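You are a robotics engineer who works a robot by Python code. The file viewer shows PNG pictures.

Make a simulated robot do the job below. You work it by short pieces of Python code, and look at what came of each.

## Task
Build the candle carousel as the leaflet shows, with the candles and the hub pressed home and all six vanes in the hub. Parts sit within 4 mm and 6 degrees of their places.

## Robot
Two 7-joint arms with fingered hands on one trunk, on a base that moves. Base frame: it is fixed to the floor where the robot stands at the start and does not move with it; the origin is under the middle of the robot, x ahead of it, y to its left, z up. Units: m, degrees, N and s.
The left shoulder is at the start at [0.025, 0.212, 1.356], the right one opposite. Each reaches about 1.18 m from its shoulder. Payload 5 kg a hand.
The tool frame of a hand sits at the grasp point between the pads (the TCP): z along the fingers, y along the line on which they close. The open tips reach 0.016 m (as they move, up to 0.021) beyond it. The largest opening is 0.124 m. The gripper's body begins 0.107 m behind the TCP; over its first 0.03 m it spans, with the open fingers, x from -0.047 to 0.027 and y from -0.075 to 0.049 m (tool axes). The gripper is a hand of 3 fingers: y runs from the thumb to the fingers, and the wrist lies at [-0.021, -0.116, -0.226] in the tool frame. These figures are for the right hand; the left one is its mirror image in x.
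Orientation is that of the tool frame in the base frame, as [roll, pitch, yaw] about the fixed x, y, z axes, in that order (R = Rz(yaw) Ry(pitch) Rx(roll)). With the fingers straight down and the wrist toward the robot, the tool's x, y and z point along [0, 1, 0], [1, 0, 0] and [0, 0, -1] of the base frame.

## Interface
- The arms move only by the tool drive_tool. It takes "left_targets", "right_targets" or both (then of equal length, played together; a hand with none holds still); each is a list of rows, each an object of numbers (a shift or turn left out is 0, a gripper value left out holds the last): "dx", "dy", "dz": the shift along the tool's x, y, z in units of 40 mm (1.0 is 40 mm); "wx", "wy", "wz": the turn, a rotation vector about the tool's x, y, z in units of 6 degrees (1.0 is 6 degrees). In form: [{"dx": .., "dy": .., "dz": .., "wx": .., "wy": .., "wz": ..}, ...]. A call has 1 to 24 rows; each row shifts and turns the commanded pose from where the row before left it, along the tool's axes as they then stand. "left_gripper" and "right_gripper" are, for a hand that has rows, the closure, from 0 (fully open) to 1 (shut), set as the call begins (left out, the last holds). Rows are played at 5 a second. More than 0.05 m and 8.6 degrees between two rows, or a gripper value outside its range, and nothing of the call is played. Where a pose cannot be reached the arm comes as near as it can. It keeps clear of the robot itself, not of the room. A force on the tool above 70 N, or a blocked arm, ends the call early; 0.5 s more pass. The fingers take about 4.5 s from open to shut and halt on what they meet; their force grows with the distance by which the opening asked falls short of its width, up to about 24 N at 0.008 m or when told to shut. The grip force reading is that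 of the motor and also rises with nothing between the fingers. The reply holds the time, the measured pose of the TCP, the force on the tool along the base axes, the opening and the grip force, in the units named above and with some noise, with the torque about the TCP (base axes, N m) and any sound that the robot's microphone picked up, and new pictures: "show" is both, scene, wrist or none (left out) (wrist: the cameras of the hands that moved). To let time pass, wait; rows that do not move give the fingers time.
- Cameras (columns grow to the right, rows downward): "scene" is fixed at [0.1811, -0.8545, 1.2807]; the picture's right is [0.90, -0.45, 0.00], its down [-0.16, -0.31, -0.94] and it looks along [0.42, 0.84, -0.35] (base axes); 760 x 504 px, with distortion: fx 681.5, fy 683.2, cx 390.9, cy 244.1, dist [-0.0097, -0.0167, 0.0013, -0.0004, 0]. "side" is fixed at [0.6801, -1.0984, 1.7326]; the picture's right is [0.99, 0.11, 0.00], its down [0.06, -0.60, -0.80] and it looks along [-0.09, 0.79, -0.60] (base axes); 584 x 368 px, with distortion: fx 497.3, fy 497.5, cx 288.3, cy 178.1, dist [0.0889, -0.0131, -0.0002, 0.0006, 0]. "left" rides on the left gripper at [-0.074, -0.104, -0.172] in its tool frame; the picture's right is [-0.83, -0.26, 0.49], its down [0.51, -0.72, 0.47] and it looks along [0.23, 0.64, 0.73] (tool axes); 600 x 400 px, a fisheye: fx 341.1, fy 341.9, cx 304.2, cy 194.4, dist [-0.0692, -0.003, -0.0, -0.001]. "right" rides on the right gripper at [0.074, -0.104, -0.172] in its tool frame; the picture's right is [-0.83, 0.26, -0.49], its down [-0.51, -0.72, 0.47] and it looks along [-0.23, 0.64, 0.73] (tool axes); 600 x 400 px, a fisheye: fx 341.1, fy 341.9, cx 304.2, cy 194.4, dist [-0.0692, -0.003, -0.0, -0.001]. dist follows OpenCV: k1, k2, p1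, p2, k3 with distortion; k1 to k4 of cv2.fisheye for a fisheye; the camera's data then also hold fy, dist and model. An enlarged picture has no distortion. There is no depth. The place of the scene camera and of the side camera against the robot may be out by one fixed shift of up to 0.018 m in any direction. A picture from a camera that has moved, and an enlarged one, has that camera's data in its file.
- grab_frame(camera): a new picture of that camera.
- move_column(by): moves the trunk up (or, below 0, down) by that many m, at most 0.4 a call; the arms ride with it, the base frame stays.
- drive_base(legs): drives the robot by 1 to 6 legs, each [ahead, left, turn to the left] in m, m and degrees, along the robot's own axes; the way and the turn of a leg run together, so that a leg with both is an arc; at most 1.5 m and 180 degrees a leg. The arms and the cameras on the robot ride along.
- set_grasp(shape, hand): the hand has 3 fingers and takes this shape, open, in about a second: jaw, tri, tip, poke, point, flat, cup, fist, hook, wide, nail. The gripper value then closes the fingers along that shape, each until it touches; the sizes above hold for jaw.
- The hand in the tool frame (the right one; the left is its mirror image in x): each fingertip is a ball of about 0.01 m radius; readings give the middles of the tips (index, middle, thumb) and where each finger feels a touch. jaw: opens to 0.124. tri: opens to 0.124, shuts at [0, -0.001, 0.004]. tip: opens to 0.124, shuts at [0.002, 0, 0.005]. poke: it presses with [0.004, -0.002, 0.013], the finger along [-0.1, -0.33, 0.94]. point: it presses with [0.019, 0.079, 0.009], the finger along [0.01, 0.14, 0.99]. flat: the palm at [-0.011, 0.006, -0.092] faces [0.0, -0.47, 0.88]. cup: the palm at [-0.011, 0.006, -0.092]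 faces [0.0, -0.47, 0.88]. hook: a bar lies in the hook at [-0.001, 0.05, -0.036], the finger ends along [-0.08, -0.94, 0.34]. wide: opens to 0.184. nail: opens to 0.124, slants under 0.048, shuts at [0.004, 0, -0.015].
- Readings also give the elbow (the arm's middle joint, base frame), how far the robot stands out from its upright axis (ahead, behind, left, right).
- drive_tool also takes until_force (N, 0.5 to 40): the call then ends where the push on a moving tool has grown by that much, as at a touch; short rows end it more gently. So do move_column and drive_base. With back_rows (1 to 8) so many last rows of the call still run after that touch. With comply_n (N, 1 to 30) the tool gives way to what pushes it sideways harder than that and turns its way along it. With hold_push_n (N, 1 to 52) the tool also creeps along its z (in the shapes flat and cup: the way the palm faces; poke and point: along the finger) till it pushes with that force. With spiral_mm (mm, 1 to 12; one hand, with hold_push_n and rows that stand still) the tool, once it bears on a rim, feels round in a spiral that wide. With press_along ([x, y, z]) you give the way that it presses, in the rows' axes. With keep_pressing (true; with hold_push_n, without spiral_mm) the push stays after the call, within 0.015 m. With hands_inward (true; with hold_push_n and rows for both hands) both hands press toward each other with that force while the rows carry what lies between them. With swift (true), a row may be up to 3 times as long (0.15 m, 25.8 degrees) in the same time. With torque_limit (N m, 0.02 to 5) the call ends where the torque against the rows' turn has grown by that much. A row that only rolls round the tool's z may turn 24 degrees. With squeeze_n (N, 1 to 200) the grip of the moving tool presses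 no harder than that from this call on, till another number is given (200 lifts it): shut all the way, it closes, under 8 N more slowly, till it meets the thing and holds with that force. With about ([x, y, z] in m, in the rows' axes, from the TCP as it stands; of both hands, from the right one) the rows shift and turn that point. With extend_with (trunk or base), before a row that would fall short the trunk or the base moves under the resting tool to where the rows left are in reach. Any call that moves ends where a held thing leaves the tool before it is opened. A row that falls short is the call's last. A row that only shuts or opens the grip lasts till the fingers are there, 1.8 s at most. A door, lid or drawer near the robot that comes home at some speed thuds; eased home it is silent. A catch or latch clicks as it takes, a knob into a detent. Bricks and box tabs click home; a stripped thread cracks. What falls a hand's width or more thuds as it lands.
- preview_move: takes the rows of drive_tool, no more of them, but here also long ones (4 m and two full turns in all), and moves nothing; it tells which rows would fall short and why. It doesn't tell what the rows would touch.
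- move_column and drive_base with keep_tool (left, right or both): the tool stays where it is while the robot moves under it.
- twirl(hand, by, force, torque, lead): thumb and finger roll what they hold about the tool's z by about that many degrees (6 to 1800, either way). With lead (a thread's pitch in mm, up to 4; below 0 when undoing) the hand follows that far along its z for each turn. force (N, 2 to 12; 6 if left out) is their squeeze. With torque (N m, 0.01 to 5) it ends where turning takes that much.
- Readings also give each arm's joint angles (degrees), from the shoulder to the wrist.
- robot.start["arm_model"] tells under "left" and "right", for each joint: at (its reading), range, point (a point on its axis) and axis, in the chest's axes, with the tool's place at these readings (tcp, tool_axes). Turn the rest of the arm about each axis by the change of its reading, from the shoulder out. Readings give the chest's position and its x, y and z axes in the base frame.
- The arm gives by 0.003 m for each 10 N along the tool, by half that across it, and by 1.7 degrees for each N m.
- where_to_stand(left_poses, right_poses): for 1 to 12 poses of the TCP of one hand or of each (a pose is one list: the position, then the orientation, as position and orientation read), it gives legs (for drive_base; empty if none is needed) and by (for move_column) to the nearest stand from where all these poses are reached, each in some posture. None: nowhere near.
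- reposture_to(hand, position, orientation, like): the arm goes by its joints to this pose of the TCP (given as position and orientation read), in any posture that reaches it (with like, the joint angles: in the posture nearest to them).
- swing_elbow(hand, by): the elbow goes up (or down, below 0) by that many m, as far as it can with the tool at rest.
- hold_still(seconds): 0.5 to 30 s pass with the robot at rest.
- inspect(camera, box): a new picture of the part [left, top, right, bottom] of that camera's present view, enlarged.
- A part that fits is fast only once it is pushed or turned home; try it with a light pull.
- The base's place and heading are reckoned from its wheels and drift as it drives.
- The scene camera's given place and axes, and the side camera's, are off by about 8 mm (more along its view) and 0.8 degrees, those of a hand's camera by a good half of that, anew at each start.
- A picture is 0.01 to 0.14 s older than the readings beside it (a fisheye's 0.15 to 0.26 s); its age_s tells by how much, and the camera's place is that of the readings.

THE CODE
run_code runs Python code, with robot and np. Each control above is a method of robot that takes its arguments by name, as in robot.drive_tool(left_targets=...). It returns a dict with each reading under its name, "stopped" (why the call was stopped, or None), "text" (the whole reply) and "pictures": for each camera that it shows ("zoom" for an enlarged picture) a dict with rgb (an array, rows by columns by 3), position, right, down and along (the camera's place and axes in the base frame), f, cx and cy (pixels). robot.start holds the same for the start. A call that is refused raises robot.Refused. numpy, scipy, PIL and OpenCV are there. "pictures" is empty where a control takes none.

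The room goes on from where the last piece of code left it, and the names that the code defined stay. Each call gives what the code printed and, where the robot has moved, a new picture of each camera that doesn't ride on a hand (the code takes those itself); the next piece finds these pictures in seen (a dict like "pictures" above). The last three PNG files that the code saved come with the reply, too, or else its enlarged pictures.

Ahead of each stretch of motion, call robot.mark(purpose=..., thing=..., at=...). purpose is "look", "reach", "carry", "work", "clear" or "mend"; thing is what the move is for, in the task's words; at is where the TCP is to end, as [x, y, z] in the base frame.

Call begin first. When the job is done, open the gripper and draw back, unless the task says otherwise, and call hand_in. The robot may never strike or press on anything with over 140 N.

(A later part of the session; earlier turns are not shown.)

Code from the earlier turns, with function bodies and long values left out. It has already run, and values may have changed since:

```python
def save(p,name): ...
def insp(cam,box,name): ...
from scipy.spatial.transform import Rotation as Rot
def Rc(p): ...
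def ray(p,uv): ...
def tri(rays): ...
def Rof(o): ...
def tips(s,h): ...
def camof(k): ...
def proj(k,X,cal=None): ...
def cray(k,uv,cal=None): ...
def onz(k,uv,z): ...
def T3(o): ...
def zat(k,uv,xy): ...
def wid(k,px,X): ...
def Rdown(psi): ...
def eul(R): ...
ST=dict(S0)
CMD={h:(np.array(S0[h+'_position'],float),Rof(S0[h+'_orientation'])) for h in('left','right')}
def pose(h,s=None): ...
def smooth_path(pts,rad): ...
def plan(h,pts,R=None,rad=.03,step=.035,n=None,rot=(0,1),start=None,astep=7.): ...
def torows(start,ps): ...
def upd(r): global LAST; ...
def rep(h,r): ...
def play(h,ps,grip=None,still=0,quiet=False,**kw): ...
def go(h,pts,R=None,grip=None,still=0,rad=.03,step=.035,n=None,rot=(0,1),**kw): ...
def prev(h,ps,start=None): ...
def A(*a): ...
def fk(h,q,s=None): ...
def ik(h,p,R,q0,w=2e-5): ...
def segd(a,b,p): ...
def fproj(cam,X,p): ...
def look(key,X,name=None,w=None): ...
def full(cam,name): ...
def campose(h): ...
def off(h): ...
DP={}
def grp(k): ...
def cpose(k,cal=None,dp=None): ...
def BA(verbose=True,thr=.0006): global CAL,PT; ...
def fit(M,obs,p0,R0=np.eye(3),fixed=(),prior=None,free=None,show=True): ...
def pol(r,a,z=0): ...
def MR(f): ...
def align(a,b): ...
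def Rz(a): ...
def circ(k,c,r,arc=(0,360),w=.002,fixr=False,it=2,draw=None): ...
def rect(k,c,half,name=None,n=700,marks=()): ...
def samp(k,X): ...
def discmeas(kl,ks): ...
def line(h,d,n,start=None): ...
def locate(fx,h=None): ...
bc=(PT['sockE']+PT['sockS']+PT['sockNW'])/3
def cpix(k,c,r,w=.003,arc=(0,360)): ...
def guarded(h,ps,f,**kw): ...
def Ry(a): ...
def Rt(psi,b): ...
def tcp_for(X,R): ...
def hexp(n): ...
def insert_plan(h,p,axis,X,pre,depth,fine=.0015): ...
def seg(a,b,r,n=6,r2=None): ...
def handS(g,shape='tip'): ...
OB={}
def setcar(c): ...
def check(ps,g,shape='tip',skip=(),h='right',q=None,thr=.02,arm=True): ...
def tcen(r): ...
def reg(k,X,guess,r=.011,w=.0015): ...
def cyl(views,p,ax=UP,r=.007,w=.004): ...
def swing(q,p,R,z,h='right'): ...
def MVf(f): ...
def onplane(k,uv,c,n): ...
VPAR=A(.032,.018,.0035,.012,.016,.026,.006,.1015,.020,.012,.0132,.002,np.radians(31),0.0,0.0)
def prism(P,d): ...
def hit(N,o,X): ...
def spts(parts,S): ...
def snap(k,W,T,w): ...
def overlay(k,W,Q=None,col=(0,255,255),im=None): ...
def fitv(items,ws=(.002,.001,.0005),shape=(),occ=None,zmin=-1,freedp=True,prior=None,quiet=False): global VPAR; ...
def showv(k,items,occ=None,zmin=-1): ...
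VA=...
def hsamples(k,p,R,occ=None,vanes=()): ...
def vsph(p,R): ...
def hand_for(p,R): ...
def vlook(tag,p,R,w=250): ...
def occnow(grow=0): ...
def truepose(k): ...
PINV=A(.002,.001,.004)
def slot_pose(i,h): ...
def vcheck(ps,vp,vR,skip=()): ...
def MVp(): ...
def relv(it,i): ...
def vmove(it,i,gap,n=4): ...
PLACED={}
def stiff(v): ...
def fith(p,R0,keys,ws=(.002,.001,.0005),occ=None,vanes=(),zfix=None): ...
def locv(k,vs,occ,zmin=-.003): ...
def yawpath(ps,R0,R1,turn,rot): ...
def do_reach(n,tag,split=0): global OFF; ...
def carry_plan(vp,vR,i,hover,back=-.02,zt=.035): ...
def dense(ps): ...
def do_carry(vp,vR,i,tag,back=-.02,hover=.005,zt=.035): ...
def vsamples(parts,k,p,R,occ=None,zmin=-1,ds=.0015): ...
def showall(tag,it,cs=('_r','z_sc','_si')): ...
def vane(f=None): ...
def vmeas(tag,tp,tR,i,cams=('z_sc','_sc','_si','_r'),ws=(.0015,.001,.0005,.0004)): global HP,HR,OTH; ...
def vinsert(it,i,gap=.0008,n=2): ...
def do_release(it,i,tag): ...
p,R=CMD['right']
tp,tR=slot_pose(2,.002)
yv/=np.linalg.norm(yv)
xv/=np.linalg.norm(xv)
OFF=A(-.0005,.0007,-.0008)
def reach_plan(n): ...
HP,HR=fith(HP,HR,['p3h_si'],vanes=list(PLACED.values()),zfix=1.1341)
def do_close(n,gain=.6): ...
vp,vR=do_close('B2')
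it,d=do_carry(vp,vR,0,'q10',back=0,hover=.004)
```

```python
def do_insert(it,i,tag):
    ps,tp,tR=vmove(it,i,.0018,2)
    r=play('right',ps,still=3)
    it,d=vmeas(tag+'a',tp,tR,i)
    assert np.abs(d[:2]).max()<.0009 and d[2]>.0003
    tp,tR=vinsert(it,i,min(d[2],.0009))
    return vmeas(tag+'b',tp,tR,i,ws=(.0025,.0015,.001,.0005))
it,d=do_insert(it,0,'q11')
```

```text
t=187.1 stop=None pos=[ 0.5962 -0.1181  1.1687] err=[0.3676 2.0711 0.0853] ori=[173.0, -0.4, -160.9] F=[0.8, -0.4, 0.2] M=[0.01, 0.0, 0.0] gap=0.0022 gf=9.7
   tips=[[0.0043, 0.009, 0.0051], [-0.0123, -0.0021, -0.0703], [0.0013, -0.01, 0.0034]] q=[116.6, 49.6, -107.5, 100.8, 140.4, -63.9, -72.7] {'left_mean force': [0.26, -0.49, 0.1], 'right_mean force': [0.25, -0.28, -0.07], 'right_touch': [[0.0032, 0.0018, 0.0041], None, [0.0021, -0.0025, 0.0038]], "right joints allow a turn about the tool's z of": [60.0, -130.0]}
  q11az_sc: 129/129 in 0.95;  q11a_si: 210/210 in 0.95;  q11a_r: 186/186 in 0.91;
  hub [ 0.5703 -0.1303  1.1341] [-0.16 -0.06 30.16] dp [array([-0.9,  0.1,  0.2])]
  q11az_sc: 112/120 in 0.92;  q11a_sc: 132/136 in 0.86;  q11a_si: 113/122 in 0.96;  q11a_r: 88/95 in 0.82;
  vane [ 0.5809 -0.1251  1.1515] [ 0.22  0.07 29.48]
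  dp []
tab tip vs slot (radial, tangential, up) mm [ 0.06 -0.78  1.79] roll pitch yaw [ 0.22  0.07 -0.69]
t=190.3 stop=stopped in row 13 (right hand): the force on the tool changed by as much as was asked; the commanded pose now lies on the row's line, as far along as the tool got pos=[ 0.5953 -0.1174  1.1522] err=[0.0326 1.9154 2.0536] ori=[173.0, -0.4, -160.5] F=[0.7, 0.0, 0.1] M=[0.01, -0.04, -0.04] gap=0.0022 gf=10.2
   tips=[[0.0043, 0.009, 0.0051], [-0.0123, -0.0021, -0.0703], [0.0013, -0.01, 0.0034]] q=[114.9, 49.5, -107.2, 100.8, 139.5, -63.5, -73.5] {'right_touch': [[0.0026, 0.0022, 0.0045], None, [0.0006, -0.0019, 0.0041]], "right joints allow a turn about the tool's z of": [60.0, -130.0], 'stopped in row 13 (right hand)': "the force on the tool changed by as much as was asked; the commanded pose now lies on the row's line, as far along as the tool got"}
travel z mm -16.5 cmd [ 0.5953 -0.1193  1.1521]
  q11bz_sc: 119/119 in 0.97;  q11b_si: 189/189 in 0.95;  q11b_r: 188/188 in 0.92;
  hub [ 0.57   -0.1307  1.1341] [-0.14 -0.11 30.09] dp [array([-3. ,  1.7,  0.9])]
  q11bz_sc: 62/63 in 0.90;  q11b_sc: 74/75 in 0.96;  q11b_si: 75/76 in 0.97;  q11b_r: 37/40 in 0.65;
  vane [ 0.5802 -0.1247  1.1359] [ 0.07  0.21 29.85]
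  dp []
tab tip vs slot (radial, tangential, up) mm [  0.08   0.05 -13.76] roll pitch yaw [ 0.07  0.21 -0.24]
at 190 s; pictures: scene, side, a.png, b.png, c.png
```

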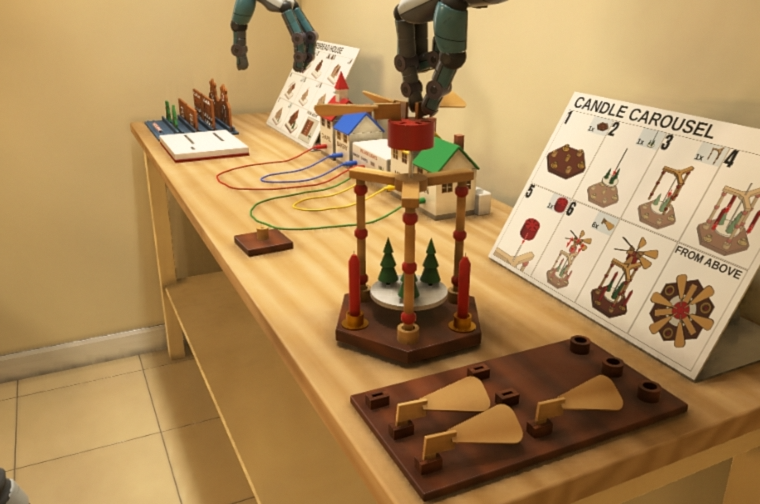

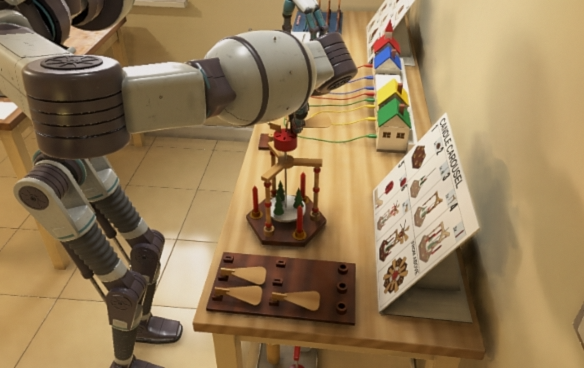

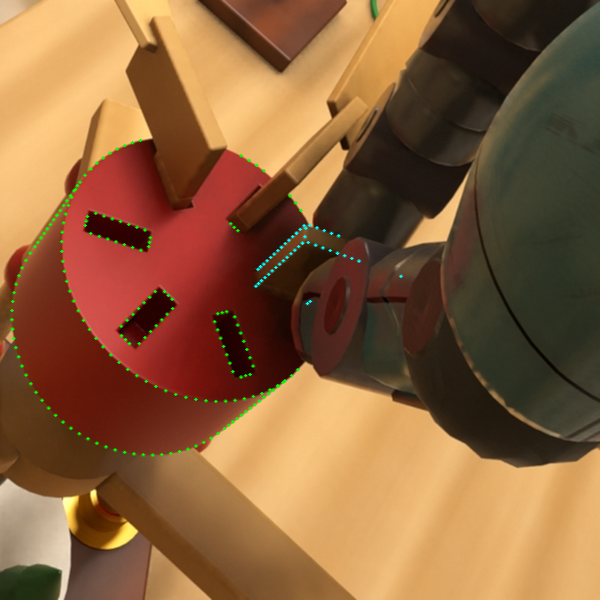

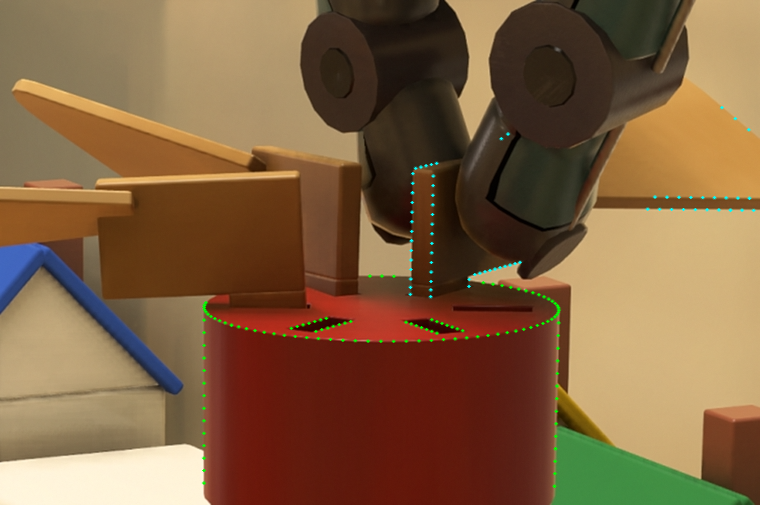

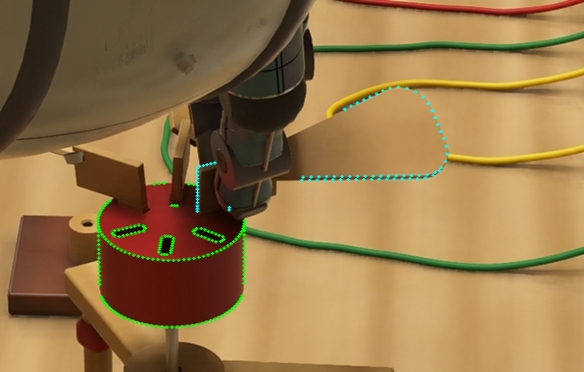

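```python
do_release(it,0,'q12')
assert not any(ST.get('right_touch') or []) if 'right_touch' in LAST else True
OFF=A(-.0003,.0012,-.0003);OTH=[]
do_reach('A2','p4',split=2)
look('p4h_si',HP,'c.png');HP,HR=fith(HP,HR,['p4h_si'],vanes=list(PLACED.values()),zfix=1.1341)
```

```text
t=192.1 stop=None pos=[ 0.5952 -0.1175  1.1519] err=[-0.0674  1.8154 -0.2147] ori=[173.0, -0.4, -160.5] F=[0.0, -0.8, -0.7] M=[0.01, 0.02, 0.02] gap=0.0107 gf=0.1
   tips=[[0.0023, 0.0147, 0.0047], [-0.0131, -0.0041, -0.0573], [0.0006, -0.0156, 0.0029]] q=[114.9, 49.5, -107.2, 100.8, 139.5, -63.5, -73.5] {'left_mean force': [-0.02, -0.16, 0.11], 'right_mean force': [-0.02, 0.08, 0.18], "right joints allow a turn about the tool's z of": [60.0, -130.0]}
  q12z_sc: 119/119 in 0.98;  q12_si: 190/191 in 0.95;  q12_r: 84/193 in 0.48;
  hub [ 0.571  -0.1301  1.1341] [-0.13  0.03 29.64] dp [array([ 1.1,  1.6, -2.3])]
  q12z_sc: 76/76 in 0.92;  q12_sc: 89/89 in 0.90;  q12_si: 78/80 in 0.95;  q12_r: 21/56 in 0.19;
  vane [ 0.5815 -0.124   1.1363] [ 0.39  3.33 30.16]
  dp []
tab tip vs slot (radial, tangential, up) mm [ -0.44   0.31 -13.61] roll pitch yaw [0.39 3.33 0.52]
20 rows; q [ 103.   79. -123.  109.  132.  -42.  -78.] elbow [ 0.1461 -0.676   1.3411] {('hub', 'hand'): (0.0084, 'thumb0', 0), ('A2', 'hand'): (0.0039, 'index0', 19), ('A3', 'hand'): (0.0115, 'thumb1', 19), ('p1', 'hand'): (0.0037, 'index0', 0), ('p2', 'hand'): (0.024, 'index0', 0), ('p0', 'hand'): (0.0045, 'index0', 0)}
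every row is in reach
right fingertips at the last pose, as now bent (base frame): [[0.463, -0.331, 0.901], [0.48, -0.36, 0.959], [0.46, -0.36, 0.9]]
t=197.0 stop=None pos=[ 0.4645 -0.3482  0.9028] err=[ 0.9782 -0.4535 -1.6876] ori=[173.3, -6.0, 169.1] F=[0.7, -0.7, -0.1] M=[0.02, 0.0, 0.02] gap=0.0171 gf=0.0
   tips=[[0.0036, 0.0174, 0.0052], [-0.0131, -0.0041, -0.0573], [0.0002, -0.0188, 0.003]] q=[99.9, 78.9, -119.8, 109.2, 131.1, -43.0, -77.7] {'left_mean force': [0.15, -0.12, 0.77], 'right_mean force': [0.24, -0.26, 0.12], "right joints allow a turn about the tool's z of": [30.0, -140.0]}
dp [-1.6  1.  -2. ] [ 0.01 -0.01 -0.01] n 171 in 0.91 true-cmd [ 0.1  0.8 -1.6]
correction mm [-0.3945  0.3647  1.3057]
p4h_si full px [286. 134.] pred [294.1 190.4]
  p4h_si: 201/201 in 0.99;
  hub [ 0.5709 -0.1301  1.1341] [ 0.05  0.01 29.92] dp []
at 197 s; pictures: scene, side, a.png, b.png, c.png
```

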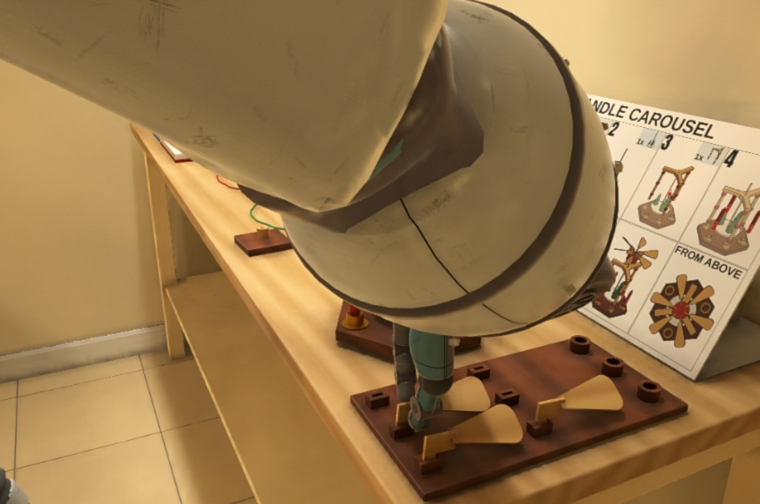

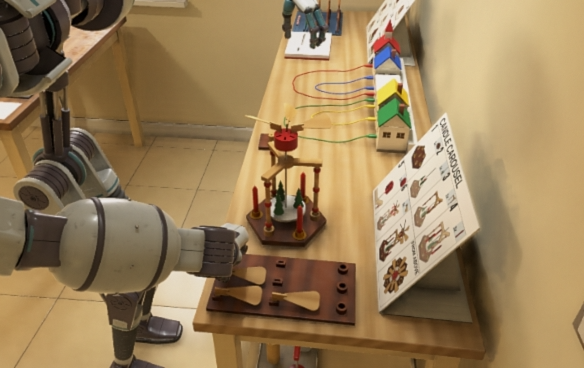

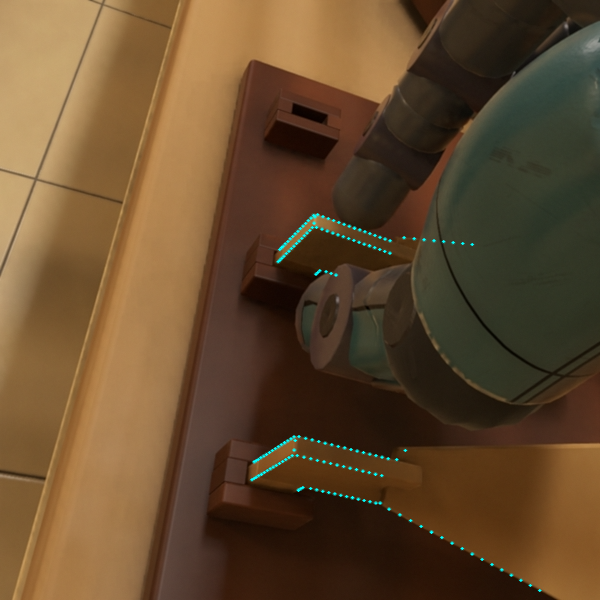

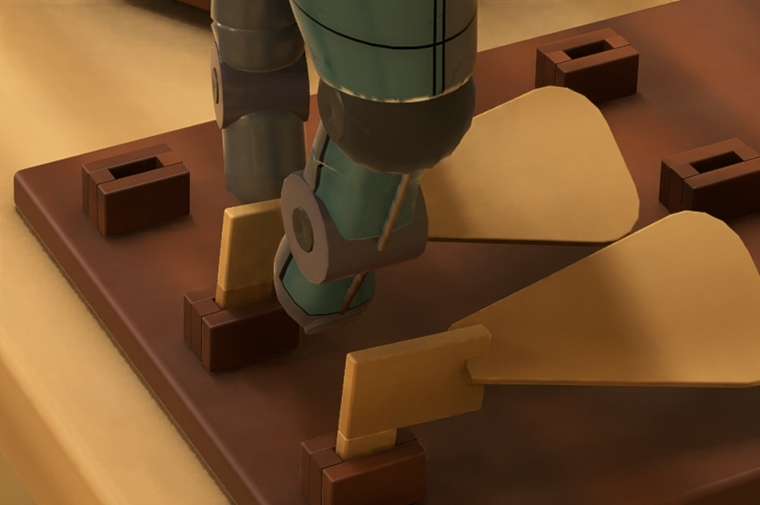

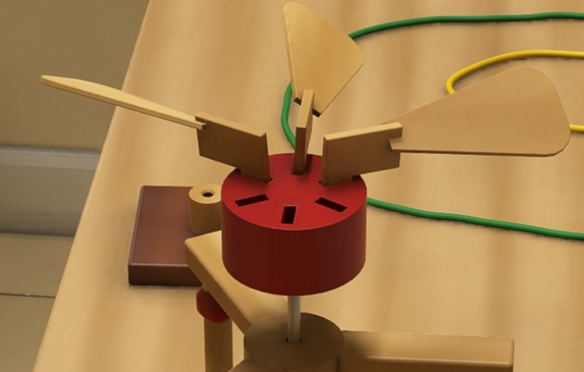

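```python
vp,vR=do_close('A2',.8)
OFFH=A(0,.0012,0)
ps,_,_=carry_plan(vp,vR,3,.005,0);check(ps+[(ps[-1][0]-A(0,0,.02),ps[-1][1])],.004);prev('right',ps[1::2]+[(ps[-1][0]-A(0,0,.02),ps[-1][1])])
it,d=do_carry(vp,vR,3,'q13',back=0,hover=.005)
```

```text
t=198.3 stop=None pos=[ 0.4638 -0.3455  0.9047] err=[ 0.5939  1.9547 -0.8321] ori=[173.3, -6.1, 169.0] F=[0.1, -0.4, -0.9] M=[0.01, 0.03, 0.03] gap=0.001 gf=10.5
   tips=[[0.0026, 0.0075, 0.0053], [-0.0129, -0.0039, -0.0597], [-0.0001, -0.0122, 0.0034]] q=[100.0, 79.0, -119.9, 109.4, 130.9, -43.0, -77.5] {'left_mean force': [0.08, -0.07, 0.02], 'right_mean force': [0.07, 0.15, 0.38], 'right_touch': [[0.002, 0.0008, 0.0056], None, [0.0018, -0.0035, 0.0034]], "right joints allow a turn about the tool's z of": [30.0, -140.0]}
dp [-1.9  0.8  2.2] [ 0.02 -0.   -0.  ] n 151 in 0.89 true-cmd [-0.8 -0.1  3.6]
pinch on vane mm [13.0108 -0.9413 19.1854]
24 rows; q [ 122.   32. -110.  125.   82. -114.  158.] elbow [ 0.4246 -0.4398  1.4888] {('hub', 'hand'): (0.0079, 'thumb0', 23), ('p1', 'hand'): (0.0178, 'thumb0', 23), ('p2', 'hand'): (-0.0017, 'thumb0', 23)}
right hand would fall short: row 6, 7, 8, 9, 10, 11, 12 (row 6: joint 4 at its end (1 is at the shoulder); short by 0.007 m and 2.0 degrees; another posture of the arm reaches the last pose; with extend_with the robot looks for a place from which the rows are in reach)
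right fingertips at the last pose, as now bent (base frame): [[0.552, -0.147, 1.154], [0.529, -0.135, 1.216], [0.543, -0.13, 1.153]]
92 rows; q [ 100.   79. -120.  109.  131.  -43.  -78.] elbow [ 0.1444 -0.6755  1.3358] {('A3', 'hand'): (0.0182, 'thumb0', 0), ('p1', 'hand'): (0.0249, 'thumb0', 91), ('p2', 'hand'): (0.0114, 'thumb0', 91)}
vane clearance {'A3': (0.0213, 8), 'p2': (0.0125, 83), 'hub': (0.0236, 83), 'p1': (0.0229, 83), 'p0': (0.0267, 83)}
right hand would fall short: row 12, 13, 14, 15, 16, 17, 18, 19, 20, 21, 22 (row 12: joint 4 at its end (1 is at the shoulder); short by 0.006 m and 2.0 degrees; another posture of the arm reaches the last pose; with extend_with the robot looks for a place from which the rows are in reach)
right fingertips at the last pose, as now bent (base frame): [[0.552, -0.148, 1.174], [0.529, -0.135, 1.236], [0.543, -0.13, 1.173]]
Traceback (most recent call last):
  File "code102", line 4, in <module>
    it,d=do_carry(vp,vR,3,'q13',back=0,hover=.005)
         ~~~~~~~~^^^^^^^^^^^^^^^^^^^^^^^^^^^^^^^^^
  File "code90", line 10, in do_carry
    assert all(v[0]>.009 for v in c.values()) and 'every row' in rr['text']
           ^^^^^^^^^^^^^^^^^^^^^^^^^^^^^^^^^^^^^^^^^^^^^^^^^^^^^^^^^^^^^^^^
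AssertionError
at 198 s; pictures: scene, side, 546_zoom.png, 547_zoom.png, 548_zoom.png
```

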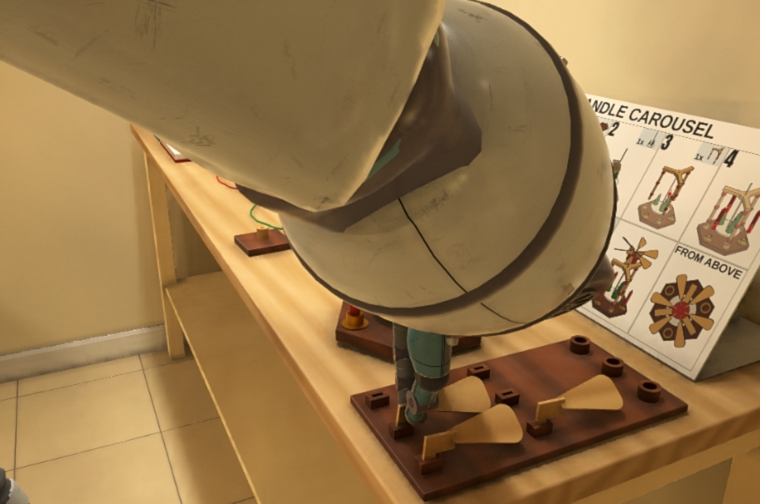

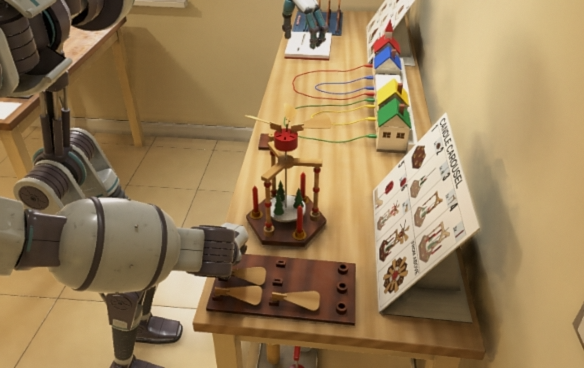

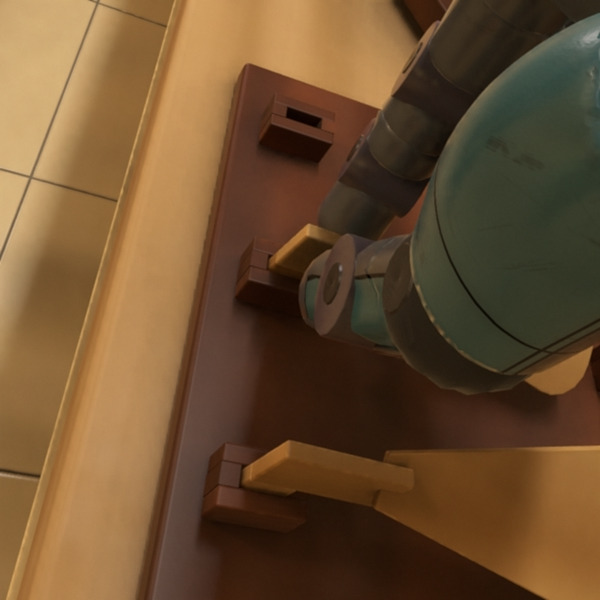

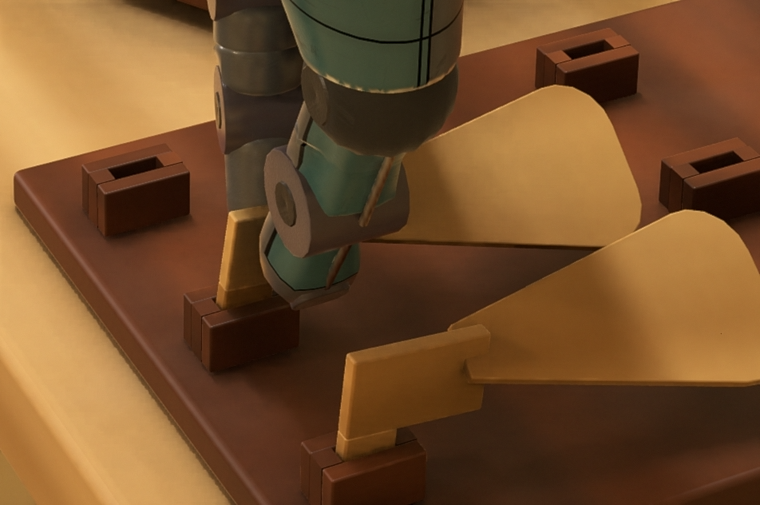

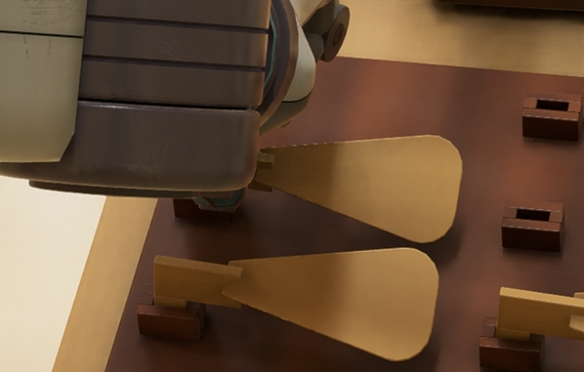

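```python
oc=occnow(0);DP.pop(grp('gA2_r'));o=locv('gA2_r',[VA['A3']],oc)
v=fitv([[vp.copy(),vR.copy(),['gA2_sc','gA2_si','gA2_r']]],occ=oc,zmin=-.003,freedp=False,ws=(.003,.002,.001,.0005))[0]
P=CMD['right'][0]+o;print([v[1].T@(P+CMD['right'][1]@np.array(t)-v[0])*1000 for t in ST['right_touch'] if t])
OFF=o;vp=vp+A(0,-.0015,0)
def carry_plan(vp,vR,i,hover,back=-.02,zt=.035,dx=0):
    tp,tR=slot_pose(i,VPAR[4]+hover); p,R=CMD['right']; Q=tR@vR.T; tg=tp+Q@(p+OFF-vp)-OFFH; turn=np.degrees(Rot.from_matrix(Q).as_rotvec()[2])
    N=int(max(20,np.ceil(abs(turn)/8.3)+5))
    ps=plan('right',[p+A(.001,0,.05),A(p[0]+DX,p[1]+back,tg[2]+zt),tg+A(0,0,zt),tg],Q@R,rad=[.015,.08,.025],n=N)
    a=3 if N>22 else 4
    return yawpath(ps,R,Q@R,turn,(a/N,1-(2 if N>22 else 3)/N)),tp,tR
for DX,i in((.1,3),(.15,3),(.1,4)):
    ps,_,_=carry_plan(vp,vR,i,.005,0);print('--',DX,i);check(ps+[(ps[-1][0]-A(0,0,.019),ps[-1][1])],.004);prev('right',ps+[(ps[-1][0]-A(0,0,.02),ps[-1][1])])
```

```text
dp [-0.9  1.8 -0.6] [ 0.01 -0.    0.  ] n 97 in 0.91 true-cmd [0.3 0.9 0.7]
  gA2_sc: 81/82 in 0.86;  gA2_si: 58/58 in 0.97;  gA2_r: 44/45 in 0.77;
  vane [ 0.4462 -0.3446  0.8874] [ 4.18  4.64 -0.7 ]
  dp []
[array([13.9275,  1.1626, 14.7579]), array([13.36  , -3.2325, 16.6897])]
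-- 0.1 3
24 rows; q [ 121.   33. -110.  125.   81. -114.  158.] elbow [ 0.4238 -0.4426  1.4866] {('hub', 'hand'): (0.0062, 'thumb0', 23), ('p1', 'hand'): (0.0185, 'thumb0', 23), ('p2', 'hand'): (-0.0005, 'thumb0', 23)}
every row is in reach
right fingertips at the last pose, as now bent (base frame): [[0.552, -0.15, 1.151], [0.529, -0.137, 1.214], [0.543, -0.132, 1.151]]
-- 0.15 3
24 rows; q [ 121.   33. -110.  125.   81. -114.  158.] elbow [ 0.4238 -0.4426  1.4866] {('hub', 'hand'): (0.0062, 'thumb0', 23), ('p1', 'hand'): (0.0185, 'thumb0', 23), ('p2', 'hand'): (-0.0005, 'thumb0', 23)}
every row is in reach
right fingertips at the last pose, as now bent (base frame): [[0.553, -0.15, 1.151], [0.529, -0.137, 1.214], [0.543, -0.132, 1.15]]
-- 0.1 4
21 rows; q [ 117.   55. -106.  137.   49.  -83.   97.] elbow [ 0.3173 -0.5845  1.4272] {('hub', 'hand'): (0.006, 'thumb0', 20), ('p2', 'hand'): (0.0185, 'thumb0', 20)}
every row is in reach
right fingertips at the last pose, as now bent (base frame): [[0.58, -0.156, 1.151], [0.557, -0.169, 1.214], [0.559, -0.155, 1.15]]
at 198 s; pictures: scene, side
```

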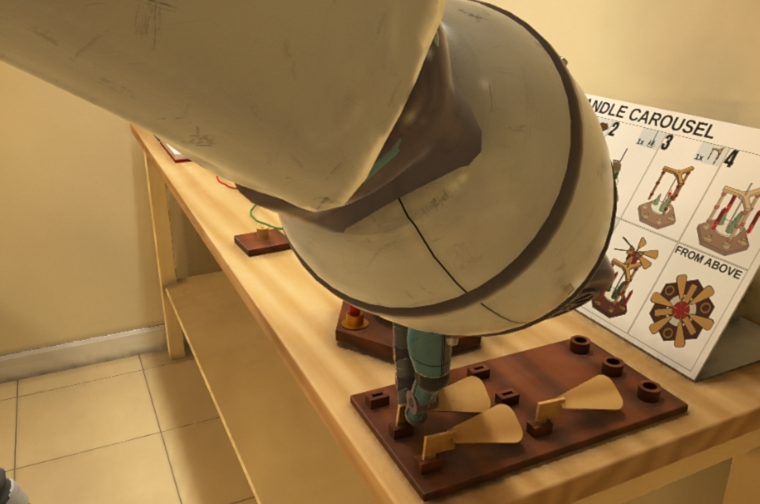

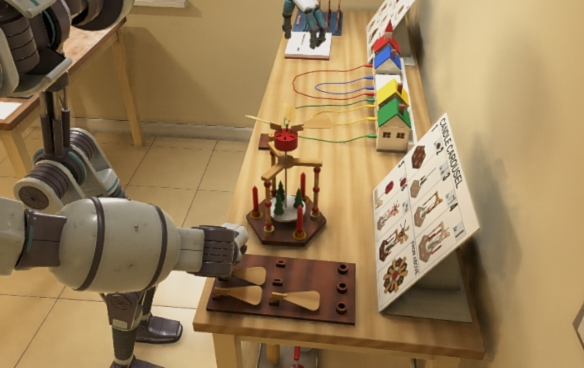

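```python
DX=.1
it,d=do_carry(vp,vR,3,'q13',back=0,hover=.005)
P,Rh=truepose('q13_r');print('pinch on vane',it[0][1].T@(P+Rh@tcen(ST)-it[0][0])*1000,(P-CMD['right'][0])*1000)
```

```text
92 rows; q [ 100.   79. -120.  109.  131.  -43.  -78.] elbow [ 0.1444 -0.6755  1.3358] {('hub', 'hand'): (0.0244, 'thumb0', 91), ('A3', 'hand'): (0.0182, 'thumb0', 0), ('p1', 'hand'): (0.0247, 'thumb0', 91), ('p2', 'hand'): (0.0103, 'thumb0', 91)}
vane clearance {'A3': (0.0198, 8), 'p2': (0.0123, 83), 'hub': (0.0208, 83), 'p1': (0.0233, 83), 'p0': (0.0269, 83)}
every row is in reach
right fingertips at the last pose, as now bent (base frame): [[0.552, -0.15, 1.171], [0.529, -0.138, 1.234], [0.543, -0.132, 1.171]]
t=203.5 stop=None pos=[ 0.5471 -0.1429  1.1734] err=[ 0.3234  1.9243 -1.4268] ori=[173.0, -1.4, 19.8] F=[0.6, 0.2, -0.7] M=[0.01, 0.02, 0.0] gap=0.0016 gf=9.9
   tips=[[0.0043, 0.0075, 0.0051], [-0.0123, -0.0024, -0.0708], [0.0001, -0.0108, 0.0034]] q=[133.7, 28.6, -120.7, 124.9, 87.8, -103.9, 157.8] {'right_touch': [[0.0015, 0.001, 0.004], None, [0.0025, -0.0022, 0.0038]], "right joints allow a turn about the tool's z of": [30.0, -320.0]}
  q13z_sc: 119/119 in 0.97;  q13_si: 198/199 in 0.97;  q13_r: 124/124 in 0.89;
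  hub [ 0.5711 -0.13    1.1341] [-0.17  0.18 29.92] dp [array([-1.2, -1.1,  0.1])]
  q13z_sc: 100/112 in 0.97;  q13_sc: 108/116 in 0.91;  q13_si: 122/124 in 0.97;  q13_r: 80/80 in 0.74;
  vane [ 0.5593 -0.1357  1.1566] [   1.59    0.87 -148.72]
  dp []
tab tip vs slot (radial, tangential, up) mm [ 1.13 -0.43  6.86] roll pitch yaw [1.59 0.87 1.35]
pinch on vane [14.2532 -0.8349 14.6639] [-1.7769  1.4938  0.4379]
at 204 s; pictures: scene, side, a.png, b.png, c.png
```

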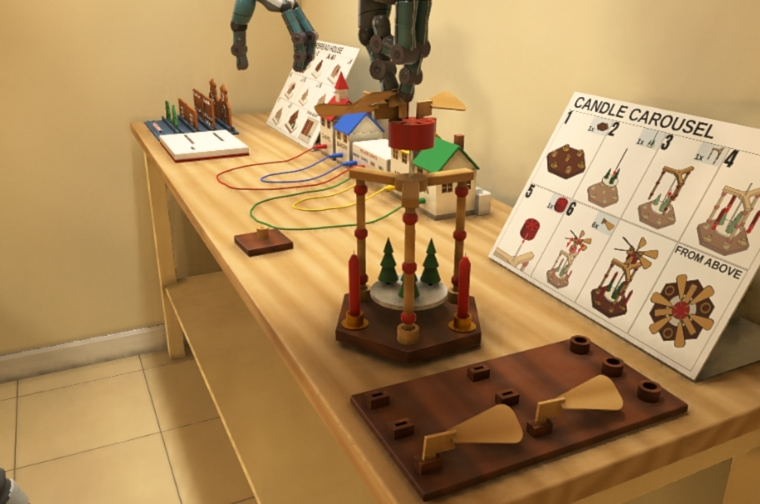

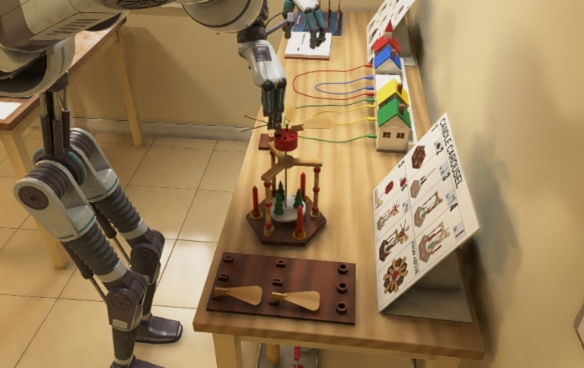

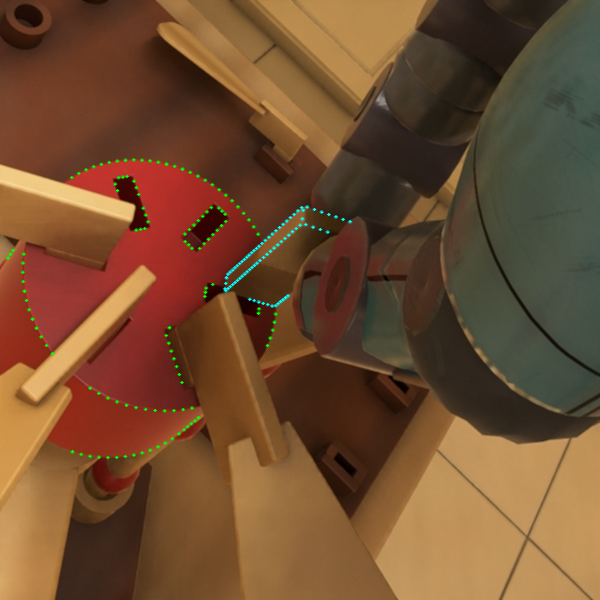

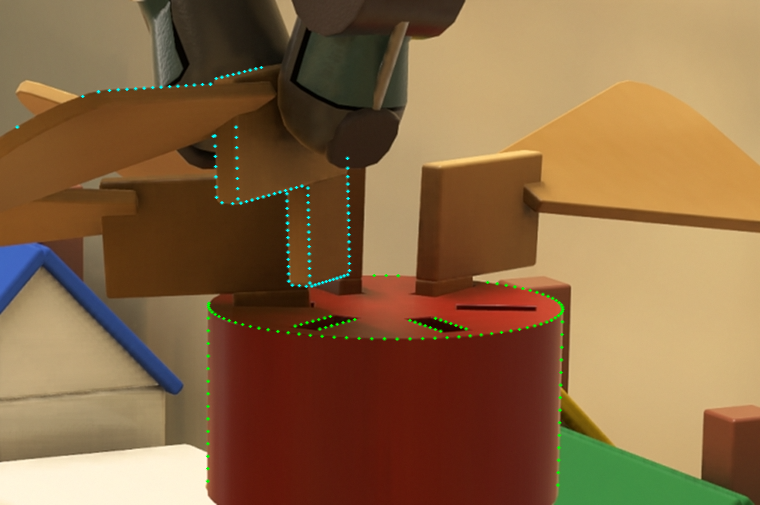

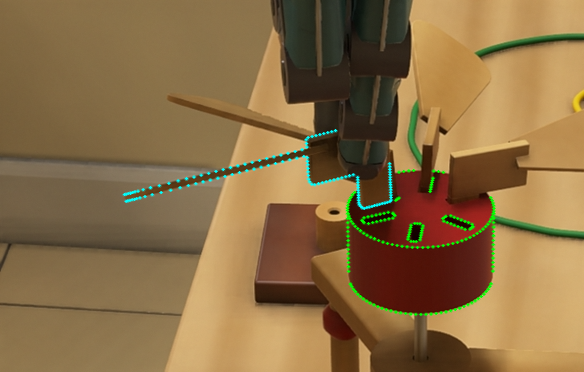

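```python
it,d=do_insert(it,3,'q14')
```

```text
t=205.2 stop=None pos=[ 0.5484 -0.1432  1.169 ] err=[-0.3515  1.8006 -0.8729] ori=[174.4, 0.0, 18.4] F=[-1.0, 0.1, -0.2] M=[-0.01, 0.0, 0.01] gap=0.0011 gf=9.9
   tips=[[0.0043, 0.0075, 0.0051], [-0.0123, -0.0024, -0.0708], [0.0001, -0.0108, 0.0034]] q=[132.9, 28.9, -120.4, 123.5, 89.3, -103.7, 157.2] {'left_mean force': [-0.14, 0.15, 0.14], 'right_mean force': [0.01, 0.11, -0.31], 'right_touch': [[0.0024, 0.0011, 0.0035], None, [0.0022, -0.0033, 0.0029]], "right joints allow a turn about the tool's z of": [20.0, -320.0]}
  q14az_sc: 113/113 in 0.97;  q14a_si: 185/185 in 0.97;  q14a_r: 124/125 in 0.83;
  hub [ 0.5711 -0.13    1.1341] [-0.13  0.2  29.8 ] dp [array([-1.6, -1.3,  0.6])]
  q14az_sc: 91/106 in 0.98;  q14a_sc: 106/108 in 0.94;  q14a_si: 148/150 in 0.98;  q14a_r: 75/75 in 0.80;
  vane [ 0.5604 -0.1355  1.152 ] [   0.55   -0.11 -150.05]
  dp []
tab tip vs slot (radial, tangential, up) mm [ 0.38 -0.34  2.32] roll pitch yaw [ 0.55 -0.11  0.15]
t=208.4 stop=stopped in row 13 (right hand): the force on the tool changed by as much as was asked; the commanded pose now lies on the row's line, as far along as the tool got pos=[ 0.55   -0.1443  1.1537] err=[0.6616 1.1055 2.8876] ori=[174.7, -0.4, 18.4] F=[-0.6, 0.2, 0.8] M=[0.01, -0.01, -0.01] gap=0.0004 gf=10.8
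   tips=[[0.0043, 0.0075, 0.0051], [-0.0123, -0.0024, -0.0708], [0.0001, -0.0108, 0.0034]] q=[131.5, 29.0, -121.0, 123.7, 87.7, -102.9, 158.1] {'right_touch': [[0.0028, 0.0015, 0.004], None, [0.0017, -0.0026, 0.0039]], "right joints allow a turn about the tool's z of": [30.0, -320.0], 'stopped in row 13 (right hand)': "the force on the tool changed by as much as was asked; the commanded pose now lies on the row's line, as far along as the tool got"}
travel z mm -15.3 cmd [ 0.5493 -0.1454  1.1546]
  q14bz_sc: 100/100 in 0.97;  q14b_si: 170/171 in 0.95;  q14b_r: 127/130 in 0.86;
  hub [ 0.5721 -0.1306  1.1341] [ 0.06  0.3  29.88] dp [array([-1.2, -1.8,  0.4])]
  q14bz_sc: 50/59 in 1.00;  q14b_sc: 68/74 in 0.87;  q14b_si: 113/115 in 0.77;  q14b_r: 40/40 in 0.90;
  vane [ 0.562  -0.1369  1.1359] [   0.48   -0.07 -149.76]
  dp []
tab tip vs slot (radial, tangential, up) mm [  0.28   0.6  -13.76] roll pitch yaw [ 0.48 -0.07  0.36]
at 208 s; pictures: scene, side, a.png, b.png, c.png
```

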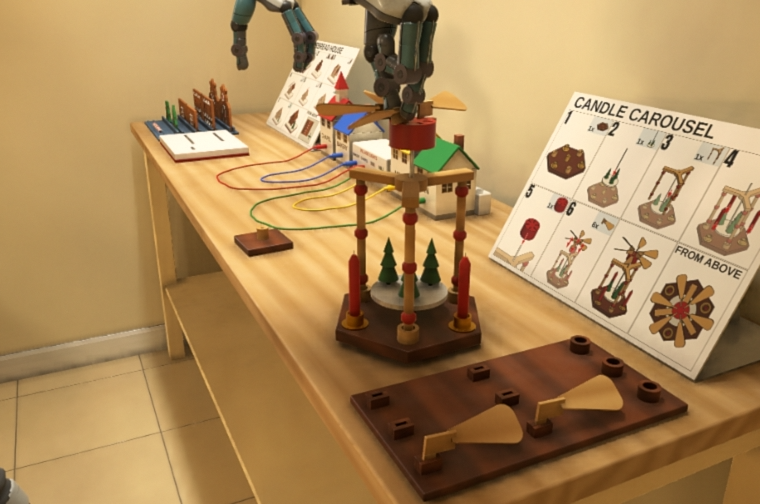

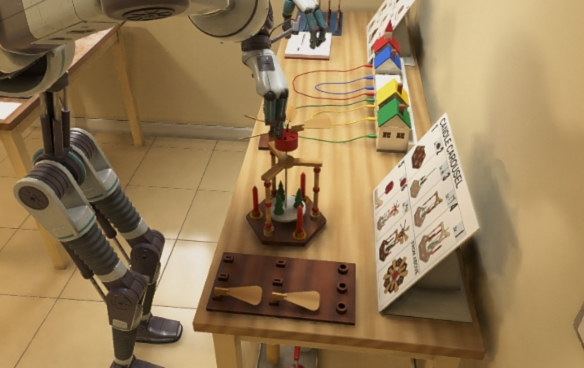

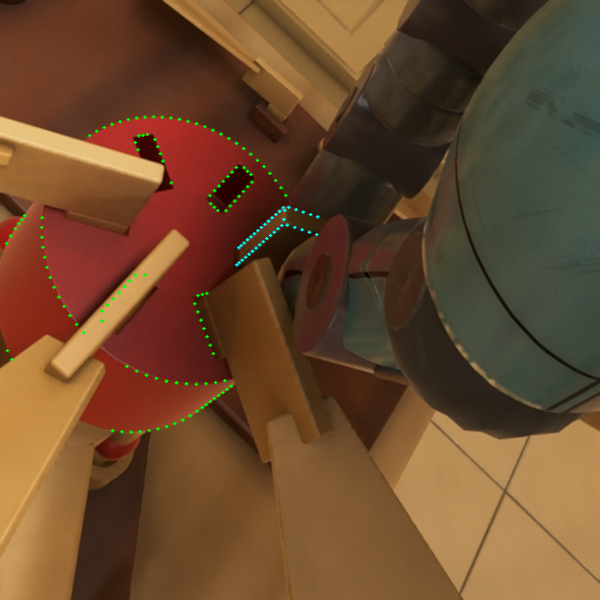

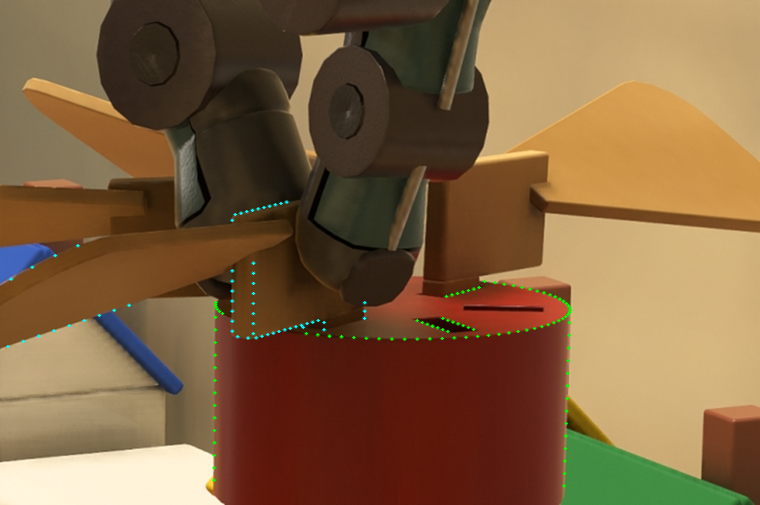

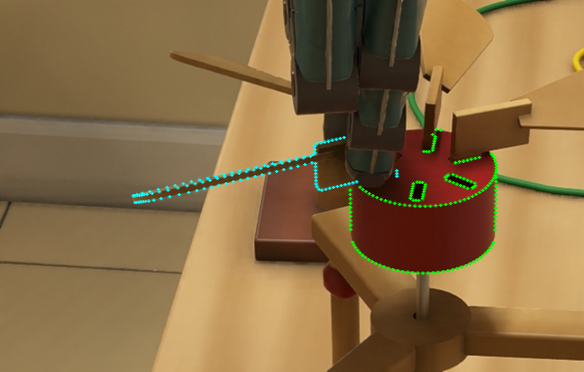

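```python
do_release(it,3,'q15')
OFF=A(-.0006,.0010,-.0003);OTH=[]
ps=reach_plan('B3');check(dense(ps),.012,thr=.025,arm=False);prev('right',ps[1::2])
```

```text
t=209.9 stop=None pos=[ 0.55   -0.1443  1.1535] err=[ 0.6616  1.1055 -1.0729] ori=[174.7, -0.4, 18.4] F=[-0.2, 0.4, 1.3] M=[-0.01, -0.03, -0.01] gap=0.0098 gf=0.1
   tips=[[0.0032, 0.0141, 0.0043], [-0.0123, -0.0039, -0.0669], [0.0002, -0.0158, 0.0036]] q=[131.5, 29.0, -121.0, 123.7, 87.6, -102.9, 158.1] {'left_mean force': [0.09, 0.08, 0.21], 'right_mean force': [0.01, 0.0, 0.5], "right joints allow a turn about the tool's z of": [30.0, -320.0]}
  q15z_sc: 91/91 in 0.97;  q15_si: 152/153 in 0.96;  q15_r: 124/125 in 0.81;
  hub [ 0.5718 -0.1297  1.1342] [-0.07  0.32 29.93] dp [array([-1.1, -1.8,  0.4])]
  q15z_sc: 57/66 in 0.96;  q15_sc: 74/83 in 0.88;  q15_si: 111/112 in 0.83;  q15_r: 53/53 in 0.72;
  vane [ 0.5613 -0.1361  1.1365] [   1.12    2.49 -149.65]
  dp []
tab tip vs slot (radial, tangential, up) mm [ -0.05   0.61 -13.46] roll pitch yaw [1.12 2.49 0.42]
104 rows; q [ 132.   29. -121.  124.   88. -103.  158.] elbow [ 0.4094 -0.4171  1.5541] {('hub', 'hand'): (0.0056, 'thumb0', 0), ('B3', 'hand'): (0.0012, 'index0', 103), ('p1', 'hand'): (0.0155, 'thumb0', 0), ('p2', 'hand'): (-0.0037, 'thumb0', 0), ('p3', 'hand'): (-0.0008, 'thumb0', 0)}
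every row is in reach
right fingertips at the last pose, as now bent (base frame): [[0.587, -0.389, 0.901], [0.604, -0.419, 0.97], [0.585, -0.419, 0.9]]
at 210 s; pictures: scene, side, a.png, b.png, c.png
```

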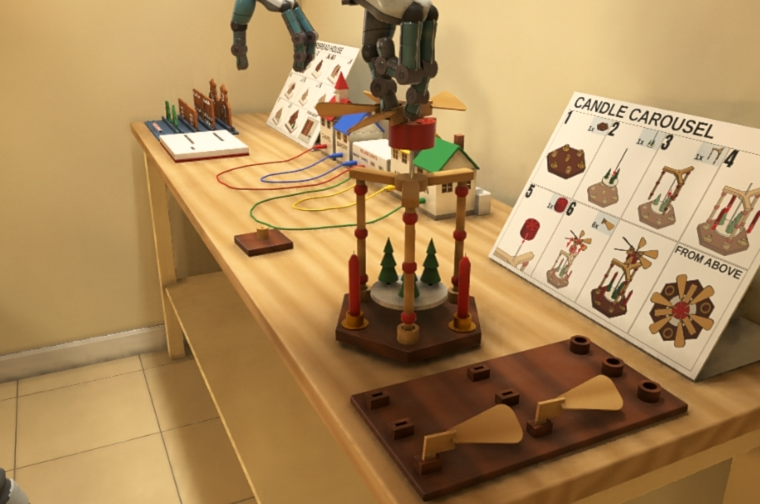

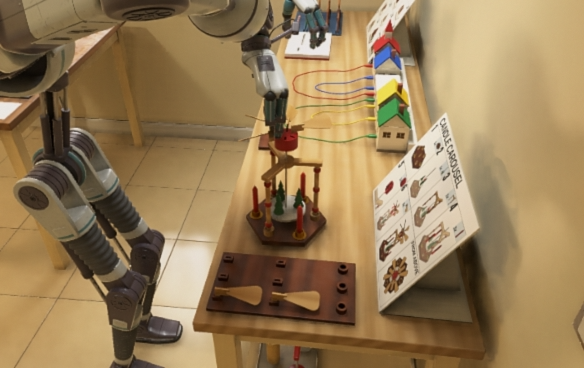

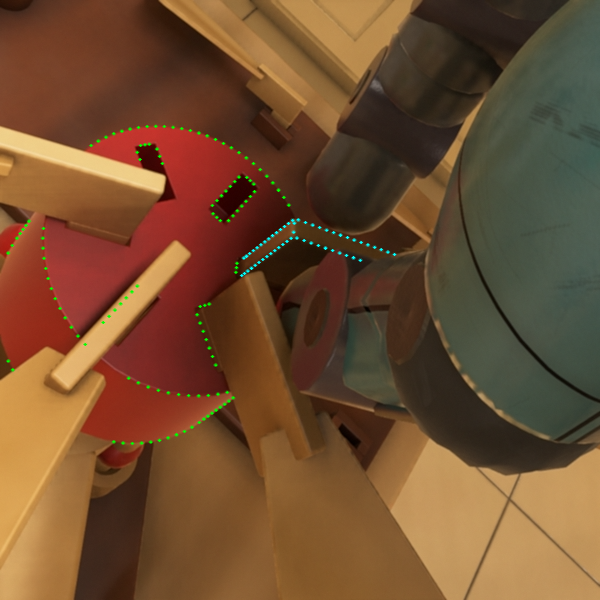

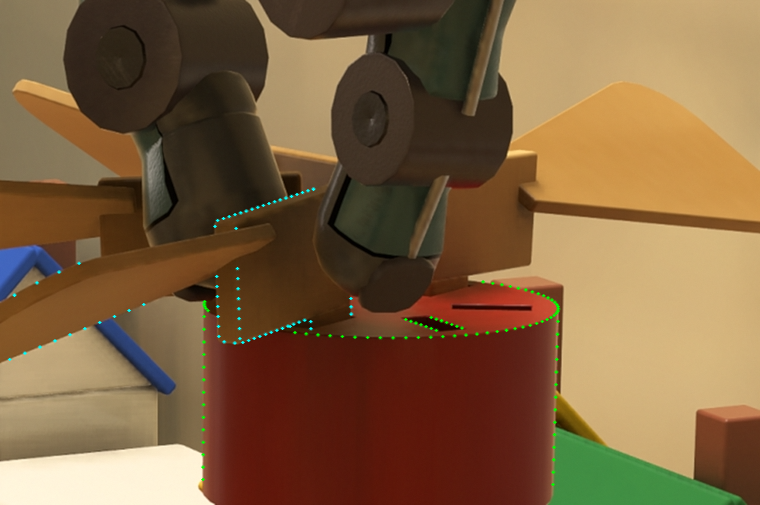

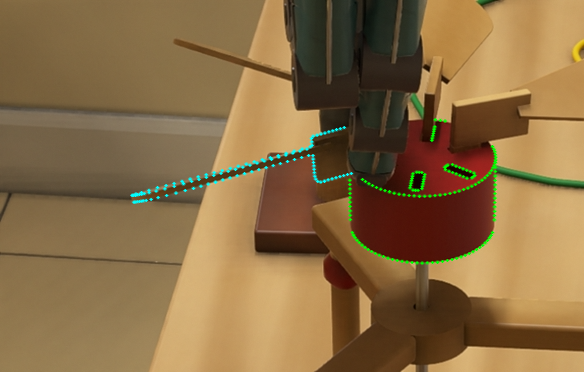

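```python
do_reach('B3','p5',split=3)
look('p5h_si',HP,'c.png');HP,HR=fith(HP,HR,['p5h_si'],vanes=list(PLACED.values()),zfix=1.1341)
```

```text
26 rows; q [ 105.   67. -126.   87.  148.  -52.  -91.] elbow [ 0.2402 -0.6395  1.3489] {('hub', 'hand'): (0.0089, 'thumb0', 0), ('B3', 'hand'): (0.0041, 'index0', 25), ('p1', 'hand'): (0.016, 'thumb0', 0), ('p2', 'hand'): (-0.0037, 'thumb0', 0), ('p3', 'hand'): (0.0024, 'thumb0', 0)}
every row is in reach
right fingertips at the last pose, as now bent (base frame): [[0.587, -0.389, 0.919], [0.604, -0.419, 0.987], [0.584, -0.419, 0.917]]
t=216.0 stop=None pos=[ 0.5864 -0.4025  0.9031] err=[-1.4999  2.5296 -1.7195] ori=[173.2, -6.0, 169.2] F=[0.5, 1.2, -0.3] M=[-0.02, 0.02, 0.03] gap=0.0158 gf=0.2
   tips=[[0.0025, 0.0175, 0.0048], [-0.0114, -0.0039, -0.0577], [-0.0004, -0.0189, 0.0032]] q=[99.1, 68.1, -117.0, 87.2, 143.1, -53.1, -88.1] {"right joints allow a turn about the tool's z of": [40.0, -120.0]}
dp [-0.1  2.7  1.4] [ 0.01 -0.   -0.03] n 116 in 0.92 true-cmd [-0.9  0.5  2.2]
correction mm [ 0.3177  0.4738 -2.4679]
p5h_si full px [286. 134.] pred [296.3 189.8]
  p5h_si: 162/163 in 0.98;
  hub [ 0.5707 -0.13    1.1341] [ 0.1   0.02 29.74] dp []
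at 216 s; pictures: scene, side, a.png, b.png, c.png
```

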